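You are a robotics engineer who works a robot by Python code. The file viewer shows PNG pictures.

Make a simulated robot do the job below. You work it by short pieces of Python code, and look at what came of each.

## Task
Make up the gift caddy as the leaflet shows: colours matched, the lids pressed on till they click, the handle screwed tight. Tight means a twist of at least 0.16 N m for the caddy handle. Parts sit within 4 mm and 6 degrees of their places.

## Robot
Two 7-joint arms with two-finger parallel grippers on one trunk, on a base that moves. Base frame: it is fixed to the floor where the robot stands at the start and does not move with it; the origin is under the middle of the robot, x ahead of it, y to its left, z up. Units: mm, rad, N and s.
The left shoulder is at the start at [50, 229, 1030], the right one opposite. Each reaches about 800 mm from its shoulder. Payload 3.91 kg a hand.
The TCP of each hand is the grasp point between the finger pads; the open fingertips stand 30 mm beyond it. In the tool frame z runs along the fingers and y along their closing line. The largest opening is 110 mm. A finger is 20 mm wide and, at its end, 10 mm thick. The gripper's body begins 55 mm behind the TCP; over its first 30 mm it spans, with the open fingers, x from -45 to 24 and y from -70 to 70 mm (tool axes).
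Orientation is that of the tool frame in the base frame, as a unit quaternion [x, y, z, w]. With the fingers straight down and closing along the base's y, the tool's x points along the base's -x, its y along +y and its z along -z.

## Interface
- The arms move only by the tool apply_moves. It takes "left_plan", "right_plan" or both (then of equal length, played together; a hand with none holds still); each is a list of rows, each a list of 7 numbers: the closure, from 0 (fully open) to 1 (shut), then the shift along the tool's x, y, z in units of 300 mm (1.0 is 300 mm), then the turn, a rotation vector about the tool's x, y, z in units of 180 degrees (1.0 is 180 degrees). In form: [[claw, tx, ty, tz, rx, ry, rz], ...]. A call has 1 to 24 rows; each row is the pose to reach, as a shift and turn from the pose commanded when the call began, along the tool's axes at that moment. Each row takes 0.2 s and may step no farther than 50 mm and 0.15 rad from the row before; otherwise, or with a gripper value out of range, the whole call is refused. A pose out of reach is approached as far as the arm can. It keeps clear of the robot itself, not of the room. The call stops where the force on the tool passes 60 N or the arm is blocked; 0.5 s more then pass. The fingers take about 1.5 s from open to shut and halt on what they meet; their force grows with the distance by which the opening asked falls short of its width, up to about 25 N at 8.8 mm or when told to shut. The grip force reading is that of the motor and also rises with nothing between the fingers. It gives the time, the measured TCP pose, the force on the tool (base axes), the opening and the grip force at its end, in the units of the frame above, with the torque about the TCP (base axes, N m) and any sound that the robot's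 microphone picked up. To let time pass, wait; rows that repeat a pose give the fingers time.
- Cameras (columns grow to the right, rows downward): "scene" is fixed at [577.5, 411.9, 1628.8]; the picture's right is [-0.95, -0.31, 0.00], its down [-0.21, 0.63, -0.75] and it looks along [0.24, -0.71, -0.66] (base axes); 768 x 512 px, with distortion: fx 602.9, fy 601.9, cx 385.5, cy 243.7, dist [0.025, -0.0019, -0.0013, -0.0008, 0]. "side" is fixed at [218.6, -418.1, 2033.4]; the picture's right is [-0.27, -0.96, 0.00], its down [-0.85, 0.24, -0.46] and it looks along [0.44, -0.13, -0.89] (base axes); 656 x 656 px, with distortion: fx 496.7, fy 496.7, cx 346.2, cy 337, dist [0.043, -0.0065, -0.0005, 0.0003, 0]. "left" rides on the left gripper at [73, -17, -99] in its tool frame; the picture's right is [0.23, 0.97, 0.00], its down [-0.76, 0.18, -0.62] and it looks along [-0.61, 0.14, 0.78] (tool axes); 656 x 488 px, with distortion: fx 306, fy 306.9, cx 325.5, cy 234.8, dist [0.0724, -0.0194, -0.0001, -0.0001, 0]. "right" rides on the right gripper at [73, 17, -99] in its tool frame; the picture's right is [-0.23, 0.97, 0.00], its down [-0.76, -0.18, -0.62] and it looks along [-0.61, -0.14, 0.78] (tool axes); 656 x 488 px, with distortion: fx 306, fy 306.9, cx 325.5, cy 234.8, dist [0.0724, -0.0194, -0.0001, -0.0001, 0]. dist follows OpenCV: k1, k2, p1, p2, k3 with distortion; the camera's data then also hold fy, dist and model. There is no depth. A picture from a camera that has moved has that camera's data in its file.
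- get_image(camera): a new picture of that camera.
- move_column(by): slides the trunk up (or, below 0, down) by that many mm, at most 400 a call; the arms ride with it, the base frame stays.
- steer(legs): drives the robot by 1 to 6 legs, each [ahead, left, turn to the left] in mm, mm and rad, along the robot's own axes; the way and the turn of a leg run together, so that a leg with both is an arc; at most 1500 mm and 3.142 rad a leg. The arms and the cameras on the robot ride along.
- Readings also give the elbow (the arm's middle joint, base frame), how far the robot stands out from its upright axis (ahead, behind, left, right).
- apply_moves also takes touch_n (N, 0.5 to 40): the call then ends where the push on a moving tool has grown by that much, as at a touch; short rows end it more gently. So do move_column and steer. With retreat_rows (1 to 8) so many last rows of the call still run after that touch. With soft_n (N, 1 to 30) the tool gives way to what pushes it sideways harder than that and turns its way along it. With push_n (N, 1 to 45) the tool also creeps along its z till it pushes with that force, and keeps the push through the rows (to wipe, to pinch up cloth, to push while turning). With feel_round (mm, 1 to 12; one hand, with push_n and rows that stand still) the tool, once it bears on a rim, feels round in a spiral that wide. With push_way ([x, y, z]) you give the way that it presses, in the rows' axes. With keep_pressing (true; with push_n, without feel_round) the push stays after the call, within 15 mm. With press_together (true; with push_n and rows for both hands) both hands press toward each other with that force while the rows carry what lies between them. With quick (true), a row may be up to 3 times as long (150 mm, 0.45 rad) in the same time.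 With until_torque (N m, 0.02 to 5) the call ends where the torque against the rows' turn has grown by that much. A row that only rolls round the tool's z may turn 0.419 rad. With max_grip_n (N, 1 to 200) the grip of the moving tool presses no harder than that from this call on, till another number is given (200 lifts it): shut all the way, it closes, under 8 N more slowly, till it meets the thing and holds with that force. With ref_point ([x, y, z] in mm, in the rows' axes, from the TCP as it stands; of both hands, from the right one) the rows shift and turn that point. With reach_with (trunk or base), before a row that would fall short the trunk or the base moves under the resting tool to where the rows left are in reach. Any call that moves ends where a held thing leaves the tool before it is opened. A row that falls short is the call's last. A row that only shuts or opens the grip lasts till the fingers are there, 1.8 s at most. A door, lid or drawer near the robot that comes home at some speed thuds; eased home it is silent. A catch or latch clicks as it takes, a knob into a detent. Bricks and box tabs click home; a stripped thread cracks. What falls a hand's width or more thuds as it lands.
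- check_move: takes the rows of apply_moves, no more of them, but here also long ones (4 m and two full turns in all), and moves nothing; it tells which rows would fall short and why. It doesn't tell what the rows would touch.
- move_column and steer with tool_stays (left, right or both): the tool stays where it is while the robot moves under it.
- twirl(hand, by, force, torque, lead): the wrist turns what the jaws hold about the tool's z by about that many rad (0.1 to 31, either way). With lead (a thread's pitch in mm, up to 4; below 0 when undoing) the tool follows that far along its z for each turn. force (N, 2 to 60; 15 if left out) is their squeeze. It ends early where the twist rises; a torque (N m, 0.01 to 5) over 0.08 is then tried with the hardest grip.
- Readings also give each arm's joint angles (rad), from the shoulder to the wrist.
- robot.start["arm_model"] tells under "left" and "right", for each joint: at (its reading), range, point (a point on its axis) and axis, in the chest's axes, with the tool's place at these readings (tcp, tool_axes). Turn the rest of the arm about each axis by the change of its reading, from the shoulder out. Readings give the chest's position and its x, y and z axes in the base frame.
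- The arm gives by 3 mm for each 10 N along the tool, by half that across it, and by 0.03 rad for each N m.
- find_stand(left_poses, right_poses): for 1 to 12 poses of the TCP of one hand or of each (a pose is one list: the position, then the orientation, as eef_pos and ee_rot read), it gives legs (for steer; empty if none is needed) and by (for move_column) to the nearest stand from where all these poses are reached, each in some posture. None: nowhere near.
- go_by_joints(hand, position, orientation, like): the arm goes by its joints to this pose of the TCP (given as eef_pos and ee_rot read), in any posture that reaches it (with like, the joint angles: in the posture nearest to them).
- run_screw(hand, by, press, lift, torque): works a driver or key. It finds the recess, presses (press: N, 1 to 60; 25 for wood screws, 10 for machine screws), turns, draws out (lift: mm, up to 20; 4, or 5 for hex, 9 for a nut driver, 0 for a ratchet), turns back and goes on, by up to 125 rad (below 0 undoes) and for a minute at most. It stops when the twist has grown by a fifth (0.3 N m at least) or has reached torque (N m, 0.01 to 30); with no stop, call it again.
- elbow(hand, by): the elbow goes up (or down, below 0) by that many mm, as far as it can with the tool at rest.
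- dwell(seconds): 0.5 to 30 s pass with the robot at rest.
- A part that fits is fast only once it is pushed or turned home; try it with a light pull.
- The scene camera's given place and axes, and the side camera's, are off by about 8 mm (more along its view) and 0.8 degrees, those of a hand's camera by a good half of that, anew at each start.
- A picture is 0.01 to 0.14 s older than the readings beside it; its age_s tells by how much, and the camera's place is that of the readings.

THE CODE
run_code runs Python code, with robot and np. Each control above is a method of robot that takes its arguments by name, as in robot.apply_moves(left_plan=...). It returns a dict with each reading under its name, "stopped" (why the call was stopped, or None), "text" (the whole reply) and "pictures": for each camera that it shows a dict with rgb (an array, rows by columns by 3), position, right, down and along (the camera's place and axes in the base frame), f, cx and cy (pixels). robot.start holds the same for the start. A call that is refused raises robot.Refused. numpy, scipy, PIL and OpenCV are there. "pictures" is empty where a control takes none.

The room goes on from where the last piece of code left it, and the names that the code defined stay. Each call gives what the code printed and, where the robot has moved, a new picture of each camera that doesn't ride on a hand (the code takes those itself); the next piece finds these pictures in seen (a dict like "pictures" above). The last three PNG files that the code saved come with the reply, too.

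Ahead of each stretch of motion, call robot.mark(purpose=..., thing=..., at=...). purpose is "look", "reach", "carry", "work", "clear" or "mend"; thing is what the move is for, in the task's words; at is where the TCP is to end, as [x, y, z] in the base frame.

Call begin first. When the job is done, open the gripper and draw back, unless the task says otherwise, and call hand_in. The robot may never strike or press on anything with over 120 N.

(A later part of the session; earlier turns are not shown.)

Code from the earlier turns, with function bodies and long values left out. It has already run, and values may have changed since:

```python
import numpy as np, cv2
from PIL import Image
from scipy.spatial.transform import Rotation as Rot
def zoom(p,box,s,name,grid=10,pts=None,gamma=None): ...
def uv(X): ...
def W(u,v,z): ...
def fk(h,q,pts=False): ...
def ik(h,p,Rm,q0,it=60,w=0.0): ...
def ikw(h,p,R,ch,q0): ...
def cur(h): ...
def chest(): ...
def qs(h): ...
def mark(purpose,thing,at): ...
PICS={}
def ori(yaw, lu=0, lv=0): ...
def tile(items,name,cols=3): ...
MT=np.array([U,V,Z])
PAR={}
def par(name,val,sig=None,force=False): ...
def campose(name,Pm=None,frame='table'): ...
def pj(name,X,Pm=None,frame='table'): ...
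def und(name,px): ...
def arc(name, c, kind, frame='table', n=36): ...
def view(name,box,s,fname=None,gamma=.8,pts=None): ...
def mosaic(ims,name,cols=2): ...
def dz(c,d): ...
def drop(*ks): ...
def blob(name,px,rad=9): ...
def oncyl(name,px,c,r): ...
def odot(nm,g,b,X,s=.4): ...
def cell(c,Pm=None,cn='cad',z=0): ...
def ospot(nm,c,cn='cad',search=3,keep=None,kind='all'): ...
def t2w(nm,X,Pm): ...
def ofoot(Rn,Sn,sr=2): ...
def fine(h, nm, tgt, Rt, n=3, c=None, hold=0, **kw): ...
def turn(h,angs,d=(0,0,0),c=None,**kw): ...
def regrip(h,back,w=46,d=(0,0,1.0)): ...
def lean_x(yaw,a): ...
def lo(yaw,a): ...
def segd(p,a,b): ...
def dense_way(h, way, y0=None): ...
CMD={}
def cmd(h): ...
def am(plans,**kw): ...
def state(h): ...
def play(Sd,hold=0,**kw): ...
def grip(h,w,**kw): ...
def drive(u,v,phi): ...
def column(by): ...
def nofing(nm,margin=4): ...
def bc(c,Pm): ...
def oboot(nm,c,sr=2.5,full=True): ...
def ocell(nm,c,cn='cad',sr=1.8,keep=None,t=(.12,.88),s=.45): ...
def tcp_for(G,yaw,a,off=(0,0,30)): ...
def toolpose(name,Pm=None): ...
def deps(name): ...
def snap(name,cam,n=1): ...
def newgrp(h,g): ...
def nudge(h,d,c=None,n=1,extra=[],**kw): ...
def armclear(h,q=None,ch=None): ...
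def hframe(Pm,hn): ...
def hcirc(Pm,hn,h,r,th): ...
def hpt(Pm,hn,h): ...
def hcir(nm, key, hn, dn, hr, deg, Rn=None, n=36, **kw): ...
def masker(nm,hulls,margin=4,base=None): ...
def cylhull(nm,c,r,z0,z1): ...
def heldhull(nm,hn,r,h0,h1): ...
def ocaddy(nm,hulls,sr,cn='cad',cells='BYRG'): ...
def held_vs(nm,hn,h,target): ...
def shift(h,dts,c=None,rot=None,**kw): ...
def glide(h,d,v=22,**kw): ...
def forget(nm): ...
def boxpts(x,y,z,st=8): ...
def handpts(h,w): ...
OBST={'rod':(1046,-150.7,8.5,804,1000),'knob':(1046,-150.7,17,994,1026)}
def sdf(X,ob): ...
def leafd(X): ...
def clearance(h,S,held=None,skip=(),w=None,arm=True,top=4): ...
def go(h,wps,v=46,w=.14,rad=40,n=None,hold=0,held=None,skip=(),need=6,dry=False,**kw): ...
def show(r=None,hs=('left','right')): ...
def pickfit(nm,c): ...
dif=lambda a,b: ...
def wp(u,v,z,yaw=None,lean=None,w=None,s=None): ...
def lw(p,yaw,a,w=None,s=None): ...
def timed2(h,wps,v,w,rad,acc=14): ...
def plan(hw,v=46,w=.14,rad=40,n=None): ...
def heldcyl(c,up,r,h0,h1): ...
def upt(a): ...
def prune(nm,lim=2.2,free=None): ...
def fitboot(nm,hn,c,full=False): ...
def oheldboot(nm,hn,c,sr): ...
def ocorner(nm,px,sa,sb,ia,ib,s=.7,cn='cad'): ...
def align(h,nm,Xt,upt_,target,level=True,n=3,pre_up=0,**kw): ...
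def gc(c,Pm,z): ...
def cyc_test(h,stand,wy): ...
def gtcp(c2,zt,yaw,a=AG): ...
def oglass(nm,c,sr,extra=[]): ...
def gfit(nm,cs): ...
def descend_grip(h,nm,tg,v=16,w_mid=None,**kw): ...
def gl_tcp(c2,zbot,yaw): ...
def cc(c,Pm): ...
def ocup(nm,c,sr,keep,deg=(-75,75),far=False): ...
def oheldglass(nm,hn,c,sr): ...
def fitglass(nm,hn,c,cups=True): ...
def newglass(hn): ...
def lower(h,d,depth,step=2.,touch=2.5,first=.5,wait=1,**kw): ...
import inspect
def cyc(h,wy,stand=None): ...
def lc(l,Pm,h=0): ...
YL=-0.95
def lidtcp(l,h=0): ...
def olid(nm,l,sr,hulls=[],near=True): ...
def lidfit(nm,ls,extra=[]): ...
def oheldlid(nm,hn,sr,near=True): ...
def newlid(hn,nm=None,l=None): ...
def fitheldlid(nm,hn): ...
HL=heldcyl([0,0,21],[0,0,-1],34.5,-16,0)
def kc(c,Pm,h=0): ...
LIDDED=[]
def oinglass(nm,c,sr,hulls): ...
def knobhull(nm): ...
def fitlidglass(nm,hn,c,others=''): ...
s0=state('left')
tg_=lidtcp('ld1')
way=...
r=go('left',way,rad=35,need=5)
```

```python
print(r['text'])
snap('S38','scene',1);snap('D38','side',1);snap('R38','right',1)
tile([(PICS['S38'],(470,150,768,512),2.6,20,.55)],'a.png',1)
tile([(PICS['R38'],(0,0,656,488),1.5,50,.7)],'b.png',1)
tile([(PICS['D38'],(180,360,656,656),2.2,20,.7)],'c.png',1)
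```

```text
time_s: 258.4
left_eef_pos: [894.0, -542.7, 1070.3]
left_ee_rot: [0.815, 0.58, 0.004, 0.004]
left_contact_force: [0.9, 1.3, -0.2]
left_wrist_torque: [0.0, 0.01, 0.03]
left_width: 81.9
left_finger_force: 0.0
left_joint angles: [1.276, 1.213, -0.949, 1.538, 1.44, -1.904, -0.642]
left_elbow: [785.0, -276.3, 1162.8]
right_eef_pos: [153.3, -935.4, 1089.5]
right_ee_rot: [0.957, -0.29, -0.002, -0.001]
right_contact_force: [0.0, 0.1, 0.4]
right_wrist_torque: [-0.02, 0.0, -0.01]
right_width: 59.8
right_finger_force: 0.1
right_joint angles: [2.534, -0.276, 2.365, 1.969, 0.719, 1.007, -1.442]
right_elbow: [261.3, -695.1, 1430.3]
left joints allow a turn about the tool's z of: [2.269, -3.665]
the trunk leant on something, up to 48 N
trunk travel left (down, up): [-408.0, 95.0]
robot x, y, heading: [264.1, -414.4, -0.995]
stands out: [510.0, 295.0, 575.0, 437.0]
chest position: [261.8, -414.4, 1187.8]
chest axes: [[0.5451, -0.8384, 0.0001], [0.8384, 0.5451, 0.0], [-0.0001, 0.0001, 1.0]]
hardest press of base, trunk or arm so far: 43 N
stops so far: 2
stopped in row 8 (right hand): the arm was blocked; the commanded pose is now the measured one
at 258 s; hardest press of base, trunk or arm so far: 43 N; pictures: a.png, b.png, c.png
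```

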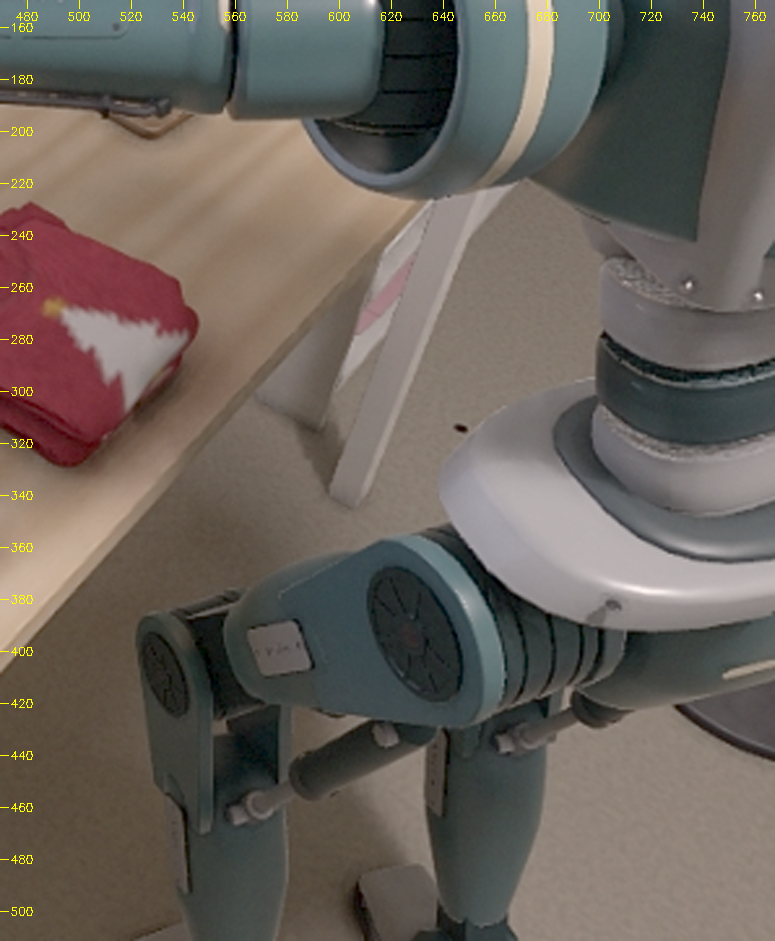

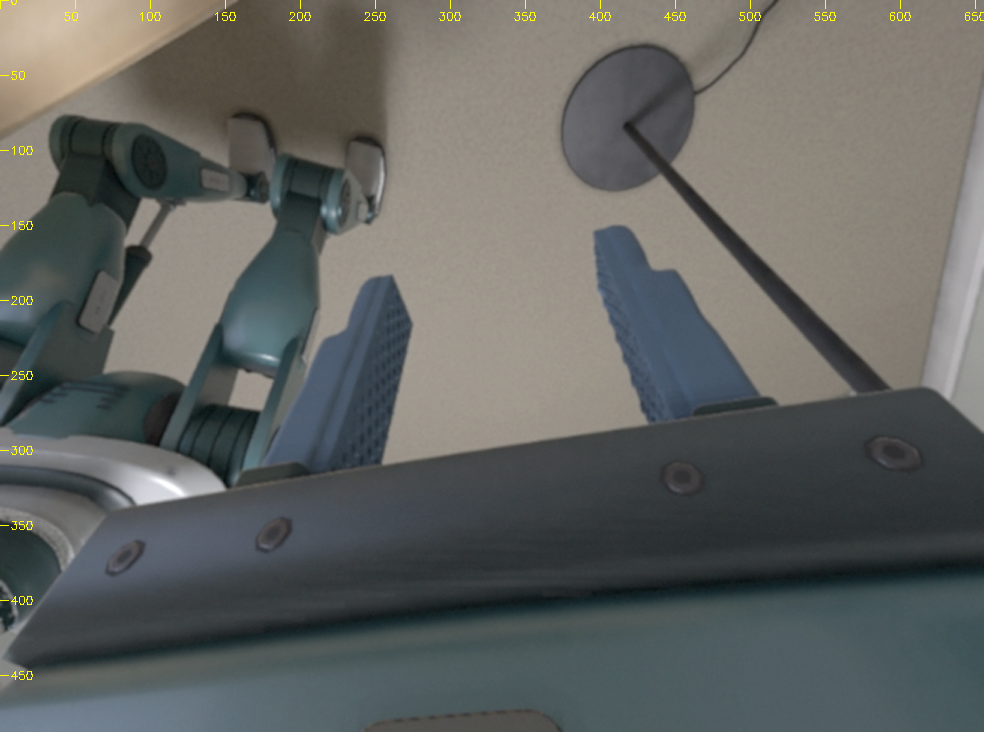

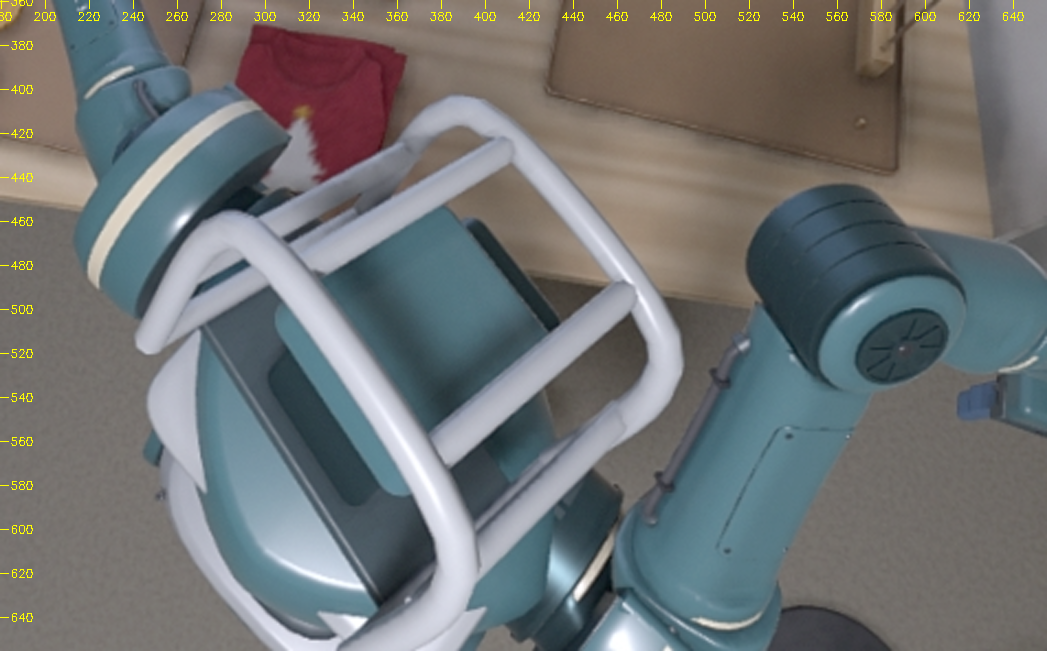

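```python
def tri2(obs):
    A=np.zeros((3,3));b=np.zeros(3);L_=[]
    for nm,px in obs:
        o,M=campose(nm);d=(und(nm,px)@M)[0];d/=np.linalg.norm(d);Q=np.eye(3)-np.outer(d,d);A+=Q;b+=Q@o;L_.append((o,d))
    X=np.linalg.solve(A,b);return X.round(),[round(float(np.linalg.norm(np.cross(X-o,d))),1) for o,d in L_]
print('left knee',tri2([('S38',(552,402)),('R38',(58,98))]))
print('pelvis front',tri2([('S38',(640,335)),('R38',(75,292))]))
print('left foot',tri2([('S38',(620,490)),('R38',(165,85))]))
for z in (700,750,778): print(z,pj('S38',[[632,v,z] for v in(-100,-200,-300)]).round(),pj('R38',[[632,v,z] for v in(-100,-200,-300,-400)]).round())
d_=np.abs(PICS['S38']['rgb'].astype(float)-PICS['S32']['rgb']).mean(2)
Image.fromarray(np.clip(d_*4,0,255).astype(np.uint8)).save('a.png')
tile([(PICS['R38'],(0,0,280,350),3,20,.6)],'b.png',1)
```

```text
left knee (array([ 604., -228.,  478.]), [15.4, 15.4])
pelvis front (array([ 423., -243.,  812.]), [61.0, 61.0])
left foot (array([ 469., -307.,  207.]), [79.0, 79.0])
700 [[520. 366.]
 [547. 336.]
 [572. 308.]] [[-98. 161.]
 [-58. 137.]
 [-14. 112.]
 [ 35.  84.]]
750 [[524. 350.]
 [552. 319.]
 [577. 292.]] [[-132.  176.]
 [ -91.  151.]
 [ -45.  124.]
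 [   6.   94.]]
778 [[527. 340.]
 [555. 310.]
 [580. 282.]] [[-152.  185.]
 [-112.  160.]
 [ -66.  131.]
 [ -12.  100.]]
at 258 s; hardest press of base, trunk or arm so far: 43 N; pictures: a.png, b.png
```

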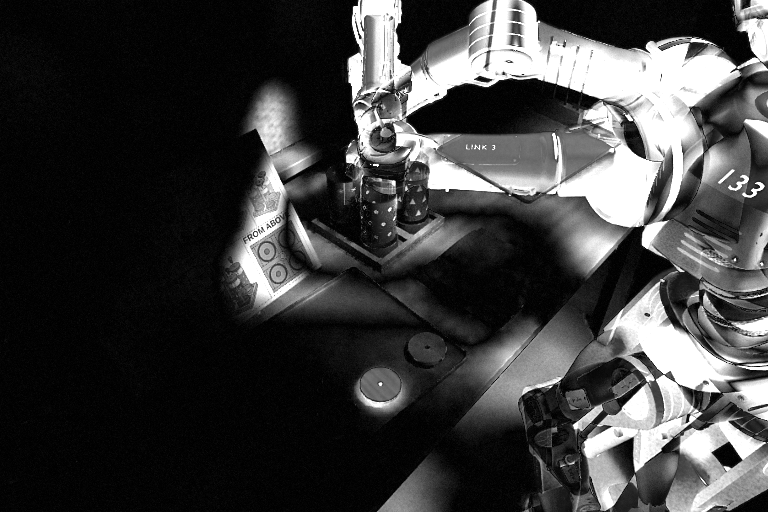

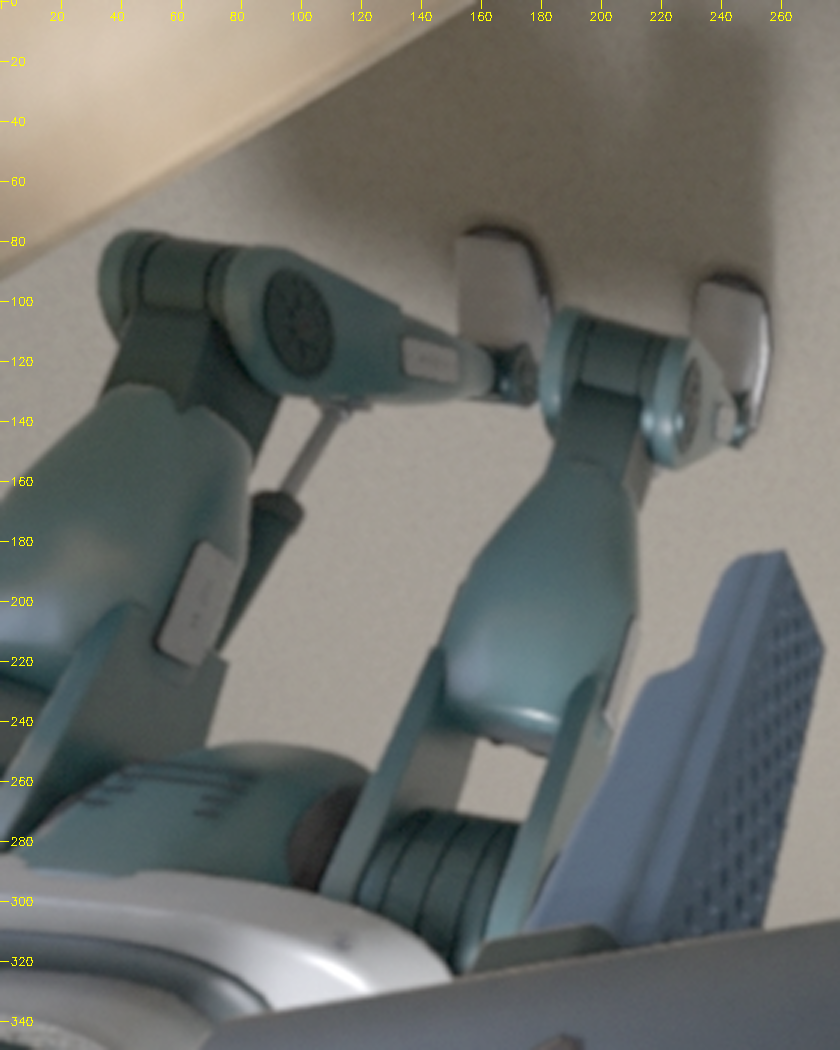

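```python
print([ (k,PICS[k]['cam']) for k in PICS if k.startswith('D')])
mosaic([zoom(PICS[k],(0,300,656,656),.85,None,grid=50,gamma=.7) for k in ['D0','D5','D7','D21','D38']],'a.png')
tile([(PICS['S38'],(560,0,768,260),4,20,.6)],'b.png',1)
print(robot.start['text'][-1500:])
```

```text
[('D0', 'side'), ('D5', 'side'), ('D7', 'side'), ('D21', 'side'), ('D38', 'side')]
time_s: 0.0
left_eef_pos: [470.1, 97.2, 985.4]
left_ee_rot: [0.0, 1.0, 0.0, 0.001]
left_contact_force: [-0.6, -0.4, 0.0]
left_wrist_torque: [-0.02, 0.01, -0.04]
left_width: 109.9
left_finger_force: 0.1
left_joint angles: [1.604, 0.412, -1.145, 1.548, 1.595, -2.011, 1.147]
left_elbow: [340.4, 336.2, 1048.7]
right_eef_pos: [155.3, -471.0, 997.6]
right_ee_rot: [0.0, 1.0, -0.001, 0.0]
right_contact_force: [0.2, -0.1, -0.2]
right_wrist_torque: [0.0, 0.01, 0.0]
right_width: 110.2
right_finger_force: 0.0
right_joint angles: [1.986, -0.061, 1.189, 2.218, 0.998, 1.618, 0.888]
right_elbow: [332.6, -230.0, 1164.1]
trunk travel left (down, up): [-250.0, 253.0]
robot x, y, heading: [-0.3, 0.8, 0.002]
stands out: [516.0, 295.0, 407.0, 541.0]
chest position: [-0.1, 0.2, 1029.8]
chest axes: [[1.0, 0.0, 0.0], [0.0, 1.0, 0.0], [0.0, 0.0, 1.0]]
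at 258 s; hardest press of base, trunk or arm so far: 43 N; pictures: a.png, b.png
```

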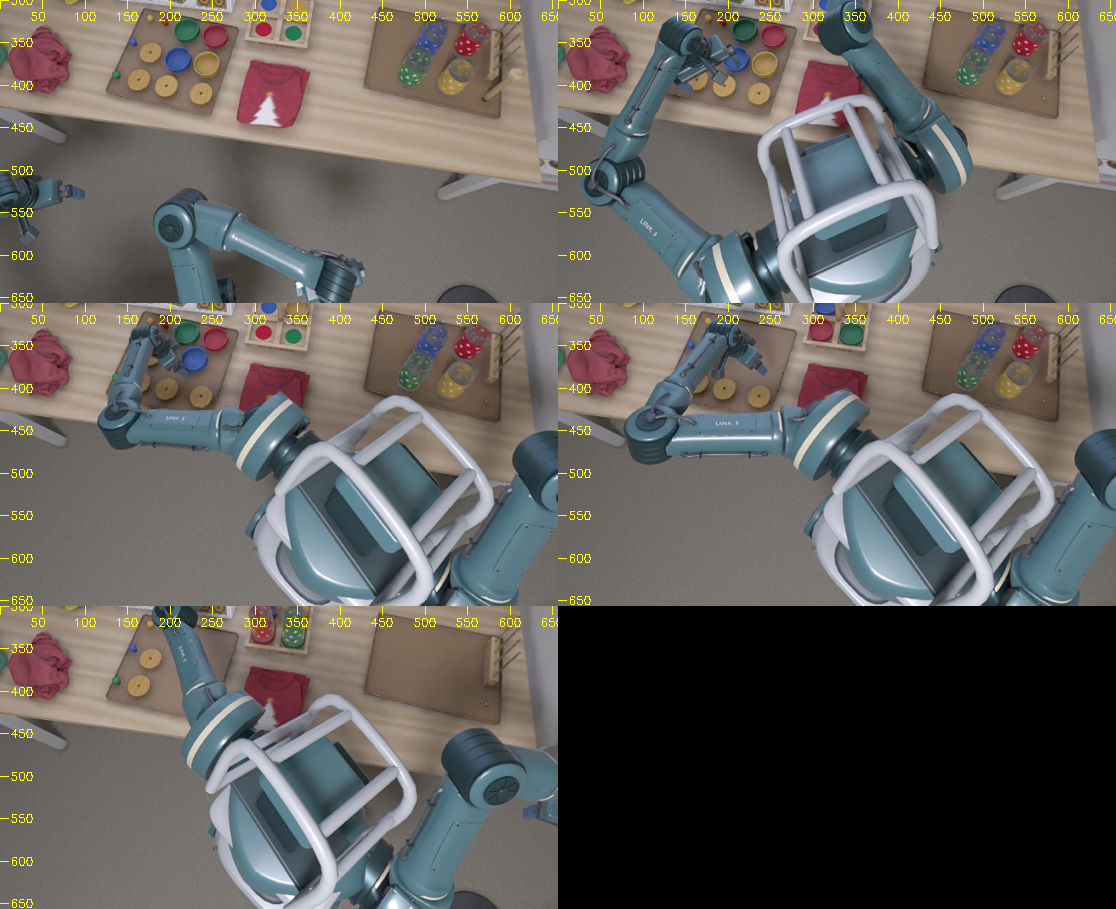

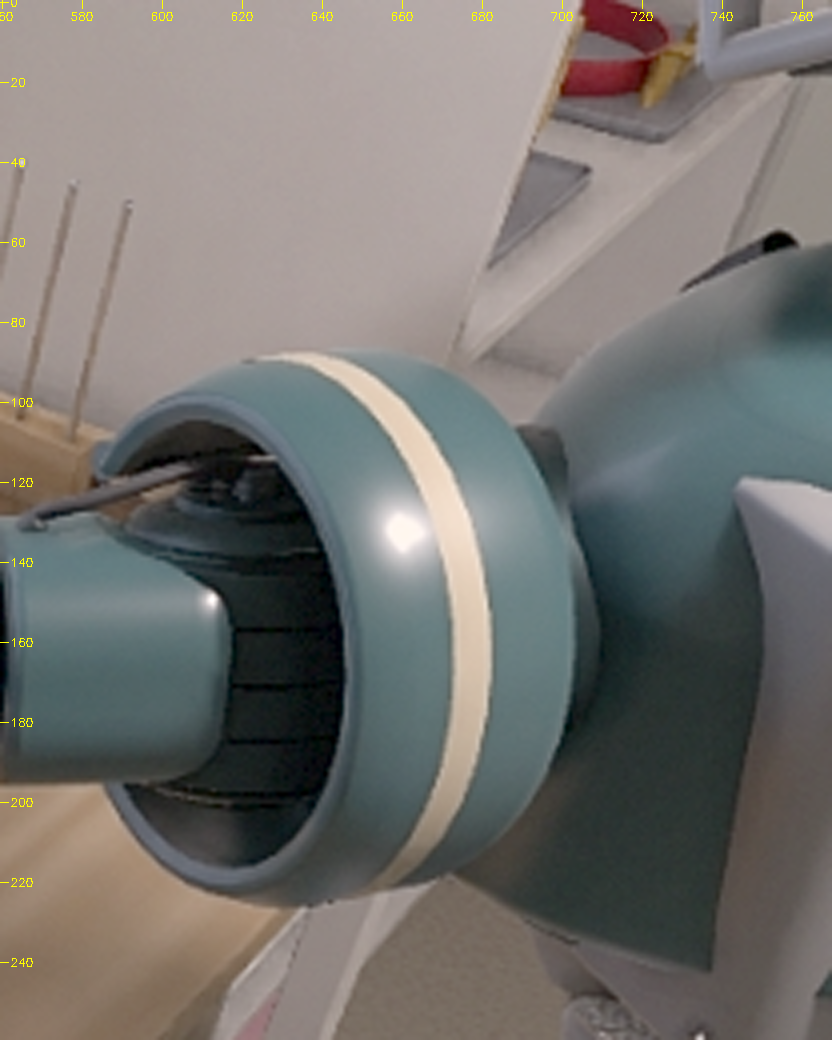

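```python
CMD.clear();tg_=lidtcp('ld1')
way=[lw((965,-75,1045),-1.4,0.1,s=28),lw((850,0,985),-1.15,0.05),lw(dz(tg_,70)+[1,0,0],YL,0,81)]
mark('reach','second lid',W(*tg_))
r=go('left',way,v=38,rad=45,need=5)
if not r['stopped']:
    r=column(-25);show(r);print(r['stopped'],[l for l in r['text'].split('\n') if 'trunk' in l])
    newgrp('left','gL39');snap('L39','left',1);lidfit('L39',['ld1']);view('L39',(0,0,656,488),1.5,'a.png')
    snap('S39','scene',1);tile([(PICS['S39'],(315,110,445,260),6,10)],'b.png',1)
```

```text
clear [('knob', (10.4, 'tip', 1)), ('rod', (36.9, 'tip', 1)), ('cR', (38.6, 'tip', 5)), ('ld1', (60.0, 'tip', 13))]
  rows 14
  > hardest press of base, trunk or arm so far: 43 N
left uvz [749.   50.3 887.1] yaw -0.949 lean 0.001 0.002 w 80.9 gf 0.0 F [0.8 0.7 0.8] T [-0.03 -0.   -0.02] 
    q [0.965, 2.279, -1.808, 2.384, 1.306, -0.81, -0.204] elb [ 583.  179. 1287.] chest z 1186.3 t 261.6
  > hardest press of base, trunk or arm so far: 43 N
left uvz [748.9  49.5 862.7] yaw -0.952 lean 0.001 0.002 w 80.9 gf 0.2 F [ 0.7 -0.9  0. ] T [-0.01 -0.   -0.01] 
    q [0.974, 2.267, -1.824, 2.379, 1.29, -0.808, -0.195] elb [ 581.  178. 1265.] chest z 1165.4 t 262.6
right uvz [ 511.9 -797.5 1065.2] yaw 2.962 lean 0.004 -0.002 w 59.8 gf 0.1 F [-0.2  0.8  0.4] T [ 0.01 -0.01 -0.02] 
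    q [2.531, -0.272, 2.368, 1.97, 0.721, 0.998, -1.443] elb [ 514. -536. 1404.] chest z 1165.4 t 262.6
None ['trunk travel left (down, up): [-383.0, 120.0]', 'hardest press of base, trunk or arm so far: 43 N']
rms 1.3 worst [(('L39', 'ld1b'), np.float64(1.7)), (('L39', 'ld1f'), np.float64(1.2)), (('L39', 'ld1h'), np.float64(0.7))]
[]
gL39 [ 0.11  0.01 -0.02] +- [0.57 0.56 0.59]
at 263 s; hardest press of base, trunk or arm so far: 43 N; pictures: scene, side, a.png, b.png
```

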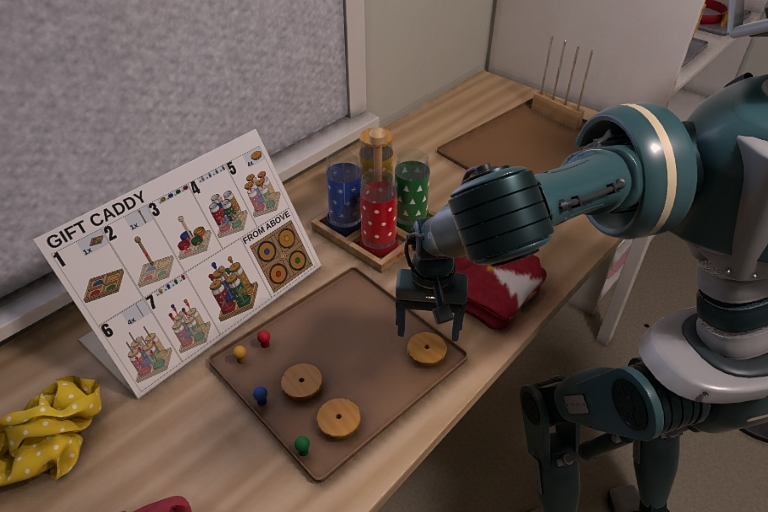

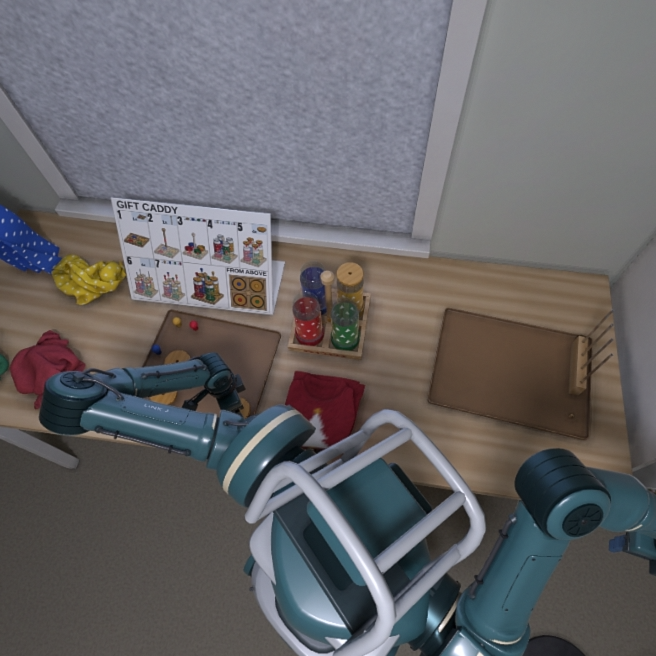

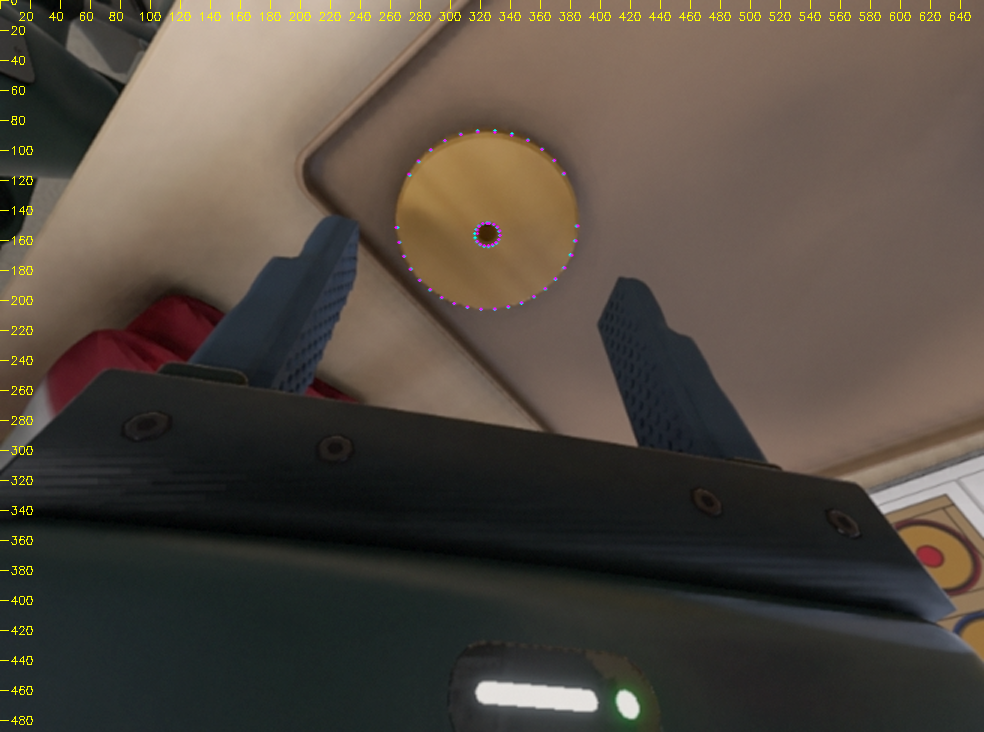

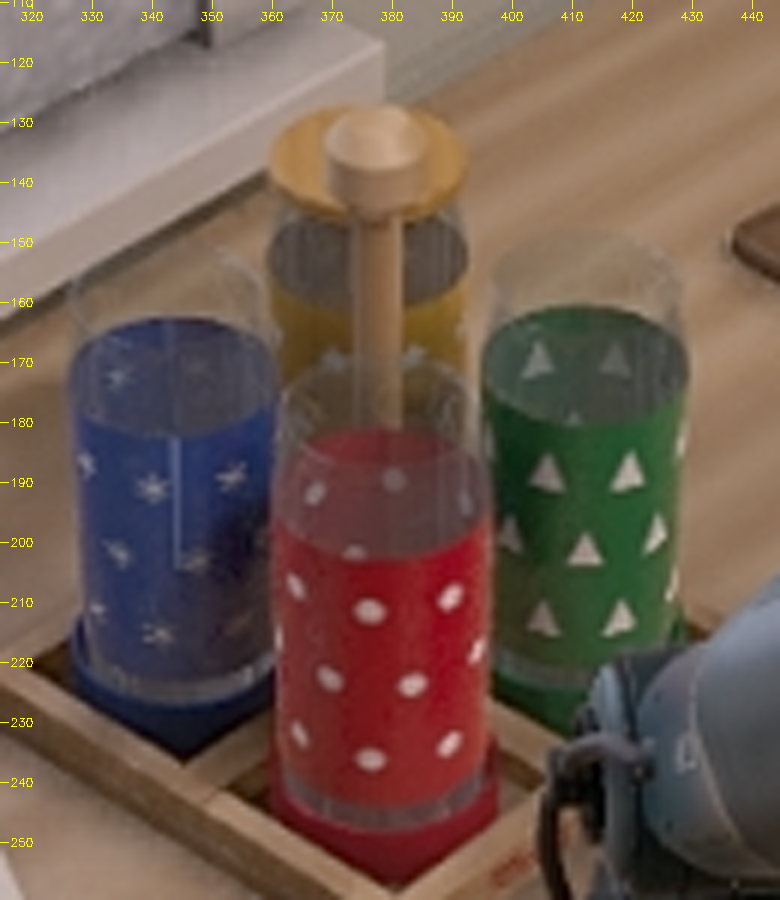

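```python
mark('reach','second lid',W(*tg_))
r=descend_grip('left','L39',tg_,v=11,w_mid=77)
snap('L40','left',1);newlid('hl2','L40','ld1');print(PAR['hl2']);fitheldlid('L40','hl2');del OBST['ld1']
def lid_tcp(c,hn,yw,z):
    R=MT@lo(yw,0).as_matrix();p=np.r_[PAR['K'+c],0]-R@np.r_[PAR[hn][:2],0];p[2]=z;return p
yw=-1.57;pl=lid_tcp('B','hl2',yw,1006)
way=[lw(dz(tg_,45),YL,0,s=20),lw((880,30,975),-1.2,0),lw((1040,0,1030),-1.5,0),lw(dz(pl,26),yw,0,s=30),lw(pl,yw,0,s=9)]
Sd=go('left',way,held=HL,rad=40,dry=True)
def qtrace(h,S):
    q=qs(h);ch=chest();Q=[]
    for s in S: q,e1,e2,Ps=ikw(h,W(*s[:3]),ori(*s[3:6]),ch,q);Q.append(q)
    Q=np.array(Q);print('  qmin',Q.min(0).round(2),'qmax',Q.max(0).round(2),'elb',uv(Ps[3]).round())
qtrace('left',Sd['left'])
```

```text
> hardest press of base, trunk or arm so far: 43 N
left uvz [750.   49.6 817.2] yaw -0.952 lean 0.002 -0.001 w 67.6 gf 25.7 F [-0.7  0.4 -0.7] T [0.02 0.02 0.  ] 
    q [0.995, 2.136, -1.96, 2.302, 1.14, -0.726, -0.072] elb [ 612.  187. 1236.] chest z 1161.6 t 265.1
[-0.05963757  0.         18.76076914  0.          0.        ]
rms 1.0 worst [(('L40', 'hb'), np.float64(1.4)), (('L40', 'ht'), np.float64(1.1)), (('L40', 'hh'), np.float64(0.6)), (('L40', 'hf'), np.float64(0.6))]
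[]
hl2 [ 0.87 -0.05 18.52  1.55 -3.5 ] +- [0.12 0.07 0.28 4.67 5.3 ]
  clear [('cB', (7.0, 'held', 17)), ('knob', (18.1, 'held', 16)), ('cR', (23.4, 'tip', 17)), ('rod', (26.5, 'held', 17))]
  rows 18
  qmin [ 0.96  1.11 -1.92  1.21  1.18 -1.92 -1.  ] qmax [ 1.19  2.26 -0.76  2.37  1.74 -0.75 -0.1 ] elb [ 842.   38. 1114.]
at 265 s; hardest press of base, trunk or arm so far: 43 N; pictures: scene, side
```

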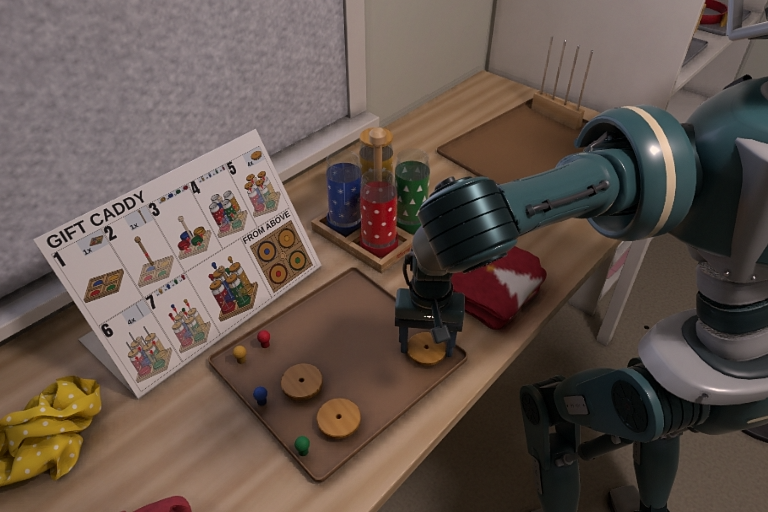

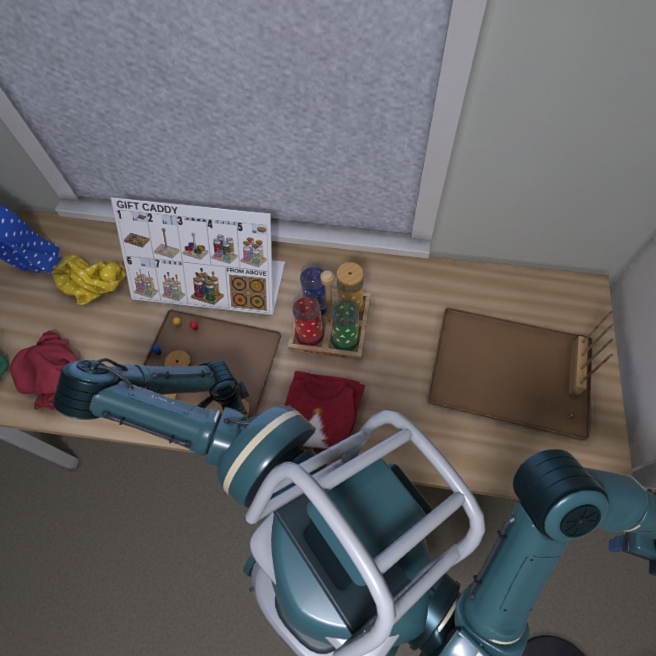

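```python
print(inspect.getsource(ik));
def swivel(h,q,by,ch=None,p=None,R=None):
    ch=ch or chest()
    if p is None: p,R=cur(h)
    q,_,_,Ps=ikw(h,p,R,ch,q);z0=Ps[3][2]
    for i in range(400):
        c,Rm=ch;f=lambda q:fk(h,q,True)
        P0,R0,Pj=f(q);J=[];Jz=[]
        for j in range(7):
            qq=q.copy();qq[j]+=1e-5;P1,R1,Pk=f(qq);J.append(np.r_[(P1-P0)/300,Rot.from_matrix(R1@R0.T).as_rotvec()]*1e5);Jz.append((Pk[3][2]-Pj[3][2])*1e5)
        n=np.linalg.svd(np.array(J).T)[2][-1];n*=np.sign(n@Jz)*np.sign(by)
        q,_,_,Ps=ikw(h,p,R,ch,q+.01*n)
        if abs(Ps[3][2]-z0)>=abs(by): break
    return q,Ps
def qtrace(h,S,q=None,ch=None):
    q=qs(h) if q is None else q;ch=ch or chest();Q=[]
    for s in S: q,e1,e2,Ps=ikw(h,W(*s[:3]),ori(*s[3:6]),ch,q);Q.append(q)
    Q=np.array(Q);print('  qmin',Q.min(0).round(2),'qmax',Q.max(0).round(2),'elb',uv(Ps[3]).round());return q
for by in (30,60,90):
    q,Ps=swivel('left',qs('left'),by);print(by,q.round(2),uv(Ps[3]).round());qtrace('left',Sd['left'],q)
```

```text
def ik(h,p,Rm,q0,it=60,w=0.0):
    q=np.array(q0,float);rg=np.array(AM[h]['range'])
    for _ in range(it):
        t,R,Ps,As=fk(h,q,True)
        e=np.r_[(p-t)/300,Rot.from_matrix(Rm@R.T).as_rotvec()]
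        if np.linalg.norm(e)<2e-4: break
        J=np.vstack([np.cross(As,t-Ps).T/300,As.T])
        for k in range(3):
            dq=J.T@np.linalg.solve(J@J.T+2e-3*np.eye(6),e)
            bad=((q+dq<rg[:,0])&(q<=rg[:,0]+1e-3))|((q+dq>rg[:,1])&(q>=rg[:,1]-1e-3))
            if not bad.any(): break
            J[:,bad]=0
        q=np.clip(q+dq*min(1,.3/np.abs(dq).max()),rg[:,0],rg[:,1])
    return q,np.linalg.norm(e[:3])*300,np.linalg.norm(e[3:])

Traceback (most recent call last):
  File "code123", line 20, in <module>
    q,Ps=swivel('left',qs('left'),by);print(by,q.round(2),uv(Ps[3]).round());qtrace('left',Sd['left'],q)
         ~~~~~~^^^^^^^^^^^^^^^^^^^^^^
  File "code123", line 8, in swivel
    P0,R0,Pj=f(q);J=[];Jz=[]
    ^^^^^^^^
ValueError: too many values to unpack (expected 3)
at 265 s; hardest press of base, trunk or arm so far: 43 N; pictures: none, as the robot has not moved
```

```python
def swivel(h,q,by,ch=None,p=None,R=None):
    ch=ch or chest()
    if p is None: p,R=cur(h)
    q,_,_,Ps=ikw(h,p,R,ch,q);z0=Ps[3][2]
    for i in range(400):
        t,R_,Pj,As=fk(h,q,True);J=np.vstack([np.cross(As,t-Pj).T/300,As.T]);Jz=np.r_[np.cross(As[:3],Pj[3]-Pj[:3])[:,2],0,0,0,0]
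        n=np.linalg.svd(J)[2][-1];n*=np.sign(n@Jz)*np.sign(by)
        q,_,_,Ps=ikw(h,p,R,ch,q+.01*n)
        if abs(Ps[3][2]-z0)>=abs(by): break
    return q,Ps
for by in (20,40,60):
    q,Ps=swivel('left',qs('left'),by);print(by,q.round(2),uv(Ps[3]).round());qtrace('left',Sd['left'],q)
```

```text
20 [ 0.77  2.1  -1.83  2.31  1.12 -0.61  0.02] [ 643.  175. 1258.]
  qmin [ 0.64  1.04 -1.79  1.21  1.11 -2.01 -1.04] qmax [ 1.07  2.26 -0.41  2.37  1.83 -0.63 -0.02] elb [ 844.   25. 1092.]
40 [ 0.49  2.07 -1.65  2.31  1.06 -0.48  0.15] [ 677.  158. 1278.]
  qmin [-0.8   1.88 -1.62  1.21  1.12 -1.43 -1.08] qmax [ 0.47  2.31  0.39  2.37  2.14 -0.47  0.1 ] elb [ 832.   21. 1272.]
60 [ 0.05  2.09 -1.37  2.31  0.85 -0.3   0.48] [ 726.  123. 1298.]
  qmin [-0.75  2.14 -1.35  1.21 -0.47 -0.27  0.38] qmax [ 0.03  2.57 -0.16  2.37  1.17  1.09  1.93] elb [ 830.  -56. 1329.]
at 265 s; hardest press of base, trunk or arm so far: 43 N; pictures: none, as the robot has not moved
```

```python
yw=-1.57;pl=lid_tcp('B','hl2',yw,1004)
HL=heldcyl([0,0,19],[0,0,-1],34.5,-16,0)
way=[lw(dz(tg_,45),YL,0,s=20),lw((880,35,965),-1.2,0),lw((1045,10,1020),-1.5,0),lw(dz(pl,17),yw,0,s=24),lw(pl,yw,0,s=7)]
Sd=go('left',way,held=HL,rad=30,dry=True);qtrace('left',Sd['left'])
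mark('carry','second lid',W(*pl))
r=go('left',way,v=42,held=HL,rad=30,need=5)
newgrp('left','gL41');snap('L41','left',1);d,up=fitlidglass('L41','hl2','B','R');view('L41',(0,0,656,488),1.5,'a.png')
```

```text
clear [('cB', (7.0, 'held', 18)), ('knob', (18.2, 'held', 17)), ('cR', (22.2, 'tip', 18)), ('rod', (26.5, 'held', 18))]
  rows 19
  qmin [ 0.96  1.13 -1.92  1.22  1.18 -1.88 -1.01] qmax [ 1.2   2.26 -0.81  2.37  1.73 -0.75 -0.1 ] elb [ 842.   39. 1117.]
  clear [('cB', (7.0, 'held', 18)), ('knob', (18.2, 'held', 17)), ('cR', (22.2, 'tip', 18)), ('rod', (26.5, 'held', 18))]
  rows 19
  > hardest press of base, trunk or arm so far: 43 N
left uvz [1095.8 -100.6 1005.5] yaw -1.565 lean 0.002 -0.001 w 67.7 gf 24.5 F [ 0.2 -0.   0.7] T [-0.    0.01 -0.03] 
    q [1.192, 1.134, -0.878, 1.215, 1.293, -1.836, -0.991] elb [ 839.   38. 1124.] chest z 1164.0 t 269.3
rms 1.06 worst [(('L40', 'hb'), np.float64(1.8)), (('L41', 'hf'), np.float64(1.5)), (('L41', 'ht'), np.float64(1.1)), (('L41', 'hh'), np.float64(1.0)), (('L40', 'ht'), np.float64(0.9)), (('L40', 'hh'), np.float64(0.7))]
[]
hl2 [ 1.02 -0.06 18.32  5.27  0.53] +- [0.09 0.05 0.21 3.58 4.01]
rms 1.18 worst [(('L33', 'ksY+'), np.float64(1.9)), (('L41', 'ktB'), np.float64(1.8)), (('L34', 'ksY-'), np.float64(1.8)), (('L34', 'ksY+'), np.float64(1.7)), (('L41', 'ksB-'), np.float64(1.7)), (('L35', 'ksY+'), np.float64(1.6))]
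[]
gL41 [ 0.19  0.03 -0.21] +- [0.6  0.58 0.6 ]
kz [929.47] +- [0.08]
KB [1094.94 -101.94] +- [0.21 0.15]
KR [ 998.31 -100.48] +- [0.22 0.18]
lid underside - rim [ 0.96  1.72 16.42] up [ 0.0071 -0.0002  1.    ]
at 269 s; hardest press of base, trunk or arm so far: 43 N; pictures: scene, side, a.png
```

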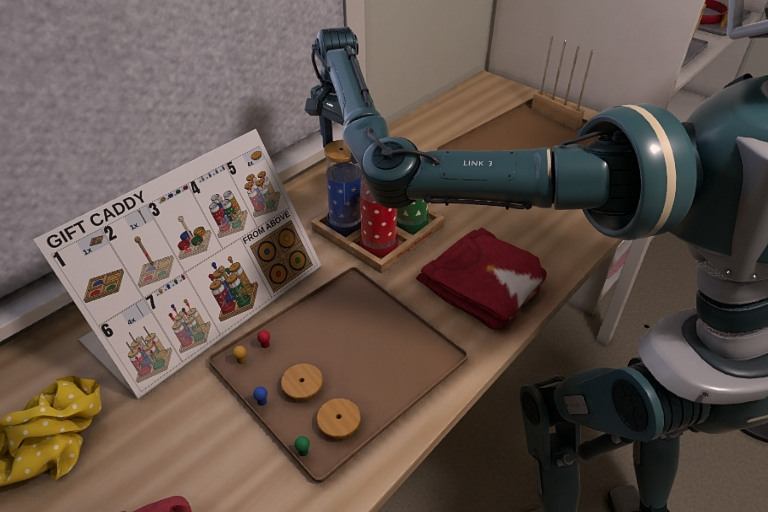

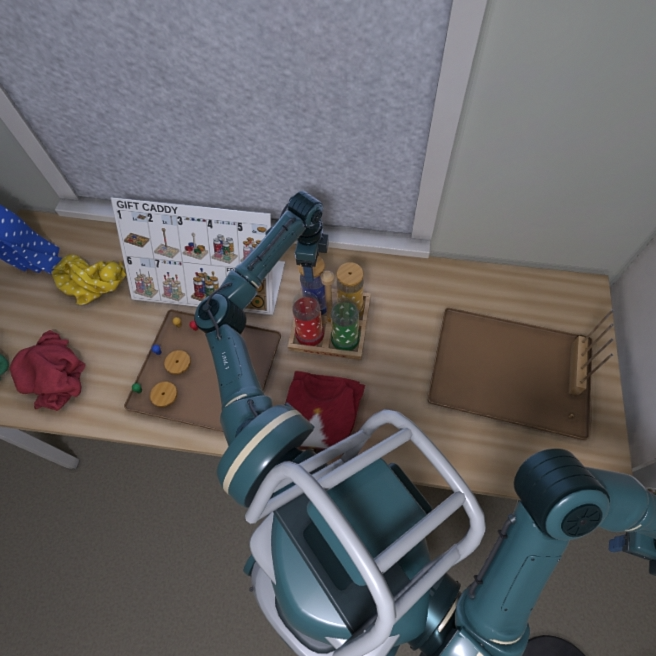

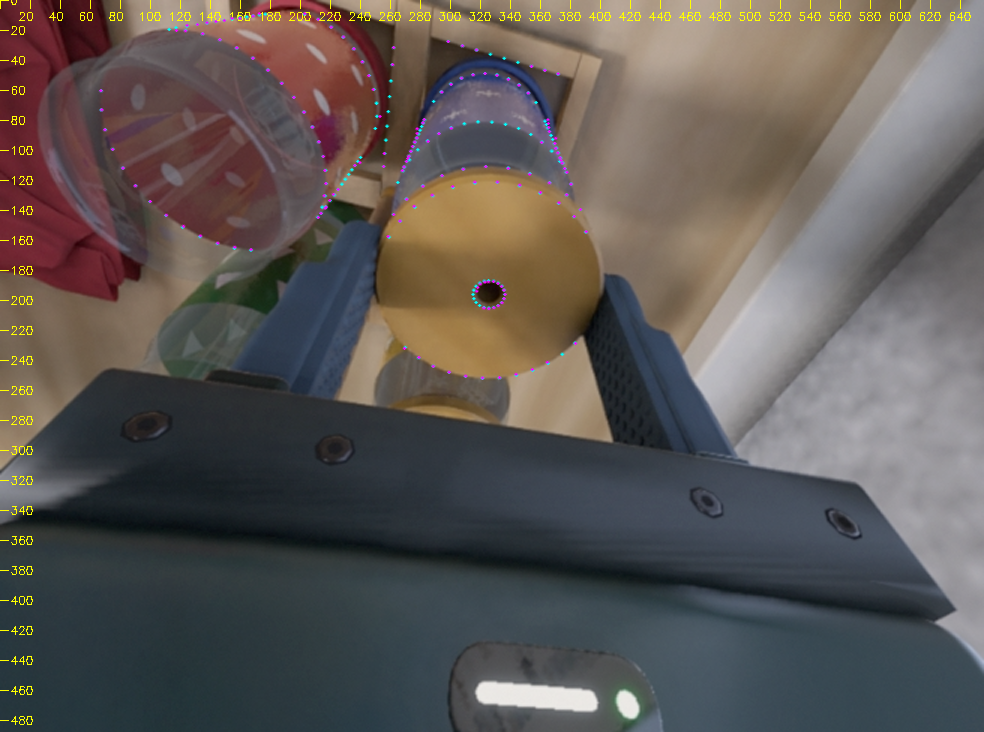

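```python
def heard(r): return [l for l in r['text'].split('\n') if l.startswith('heard')]
def presslid(d,what,c):
    mark('work',what,W(*state('left')[:2],990))
    r=lower('left',-d[:2]*.9,d[2]+3.5,step=1.8,touch=8,first=.8,wait=2);print(r['stopped'],heard(r))
    return r
r=presslid(d*[.8,.9,1],'second lid','B')
snap('L42','left',1);par('hl2b',PAR['hl2'],[.3,.2,.8,10,10],True);d,up=fitlidglass('L42','hl2b','B','R');view('L42',(200,10,460,270),3.6,'a.png')
```

```text
> heard: snap
  > hardest press of base, trunk or arm so far: 43 N
left uvz [1094.9 -103.3  989.8] yaw -1.563 lean 0.001 0.002 w 67.7 gf 24.6 F [ 0.4 -0.8  6.8] T [0.03 0.09 0.  ] 
    q [1.154, 1.134, -0.878, 1.216, 1.299, -1.798, -0.99] elb [ 840.   40. 1117.] chest z 1164.6 t 272.1
None ['heard: snap']
rms 1.18 worst [(('L42', 'hf'), np.float64(1.6)), (('L42', 'ht'), np.float64(1.3)), (('L42', 'hh'), np.float64(1.0)), (('L42', 'hb'), np.float64(0.5))]
[]
hl2b [ 1.01  0.02 18.53  3.6   0.32] +- [0.1  0.07 0.25 4.85 4.91]
rms 1.26 worst [(('L42', 'wB00'), np.float64(2.9)), (('L42', 'ktB'), np.float64(2.1)), (('L33', 'ksY+'), np.float64(1.9)), (('L34', 'ksY-'), np.float64(1.8)), (('L41', 'ktB'), np.float64(1.8)), (('L34', 'ksY+'), np.float64(1.7))]
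[('L42', 'wB00')]
gL41 [ 0.25  0.07 -0.3 ] +- [0.14 0.1  0.21]
kz [929.47] +- [0.08]
KB [1094.99 -101.86] +- [0.15 0.1 ]
KR [ 998.41 -100.43] +- [0.15 0.11]
lid underside - rim [ 0.15 -0.01  0.91] up [0.006  0.0022 1.    ]
at 272 s; hardest press of base, trunk or arm so far: 43 N; pictures: scene, side, a.png
```

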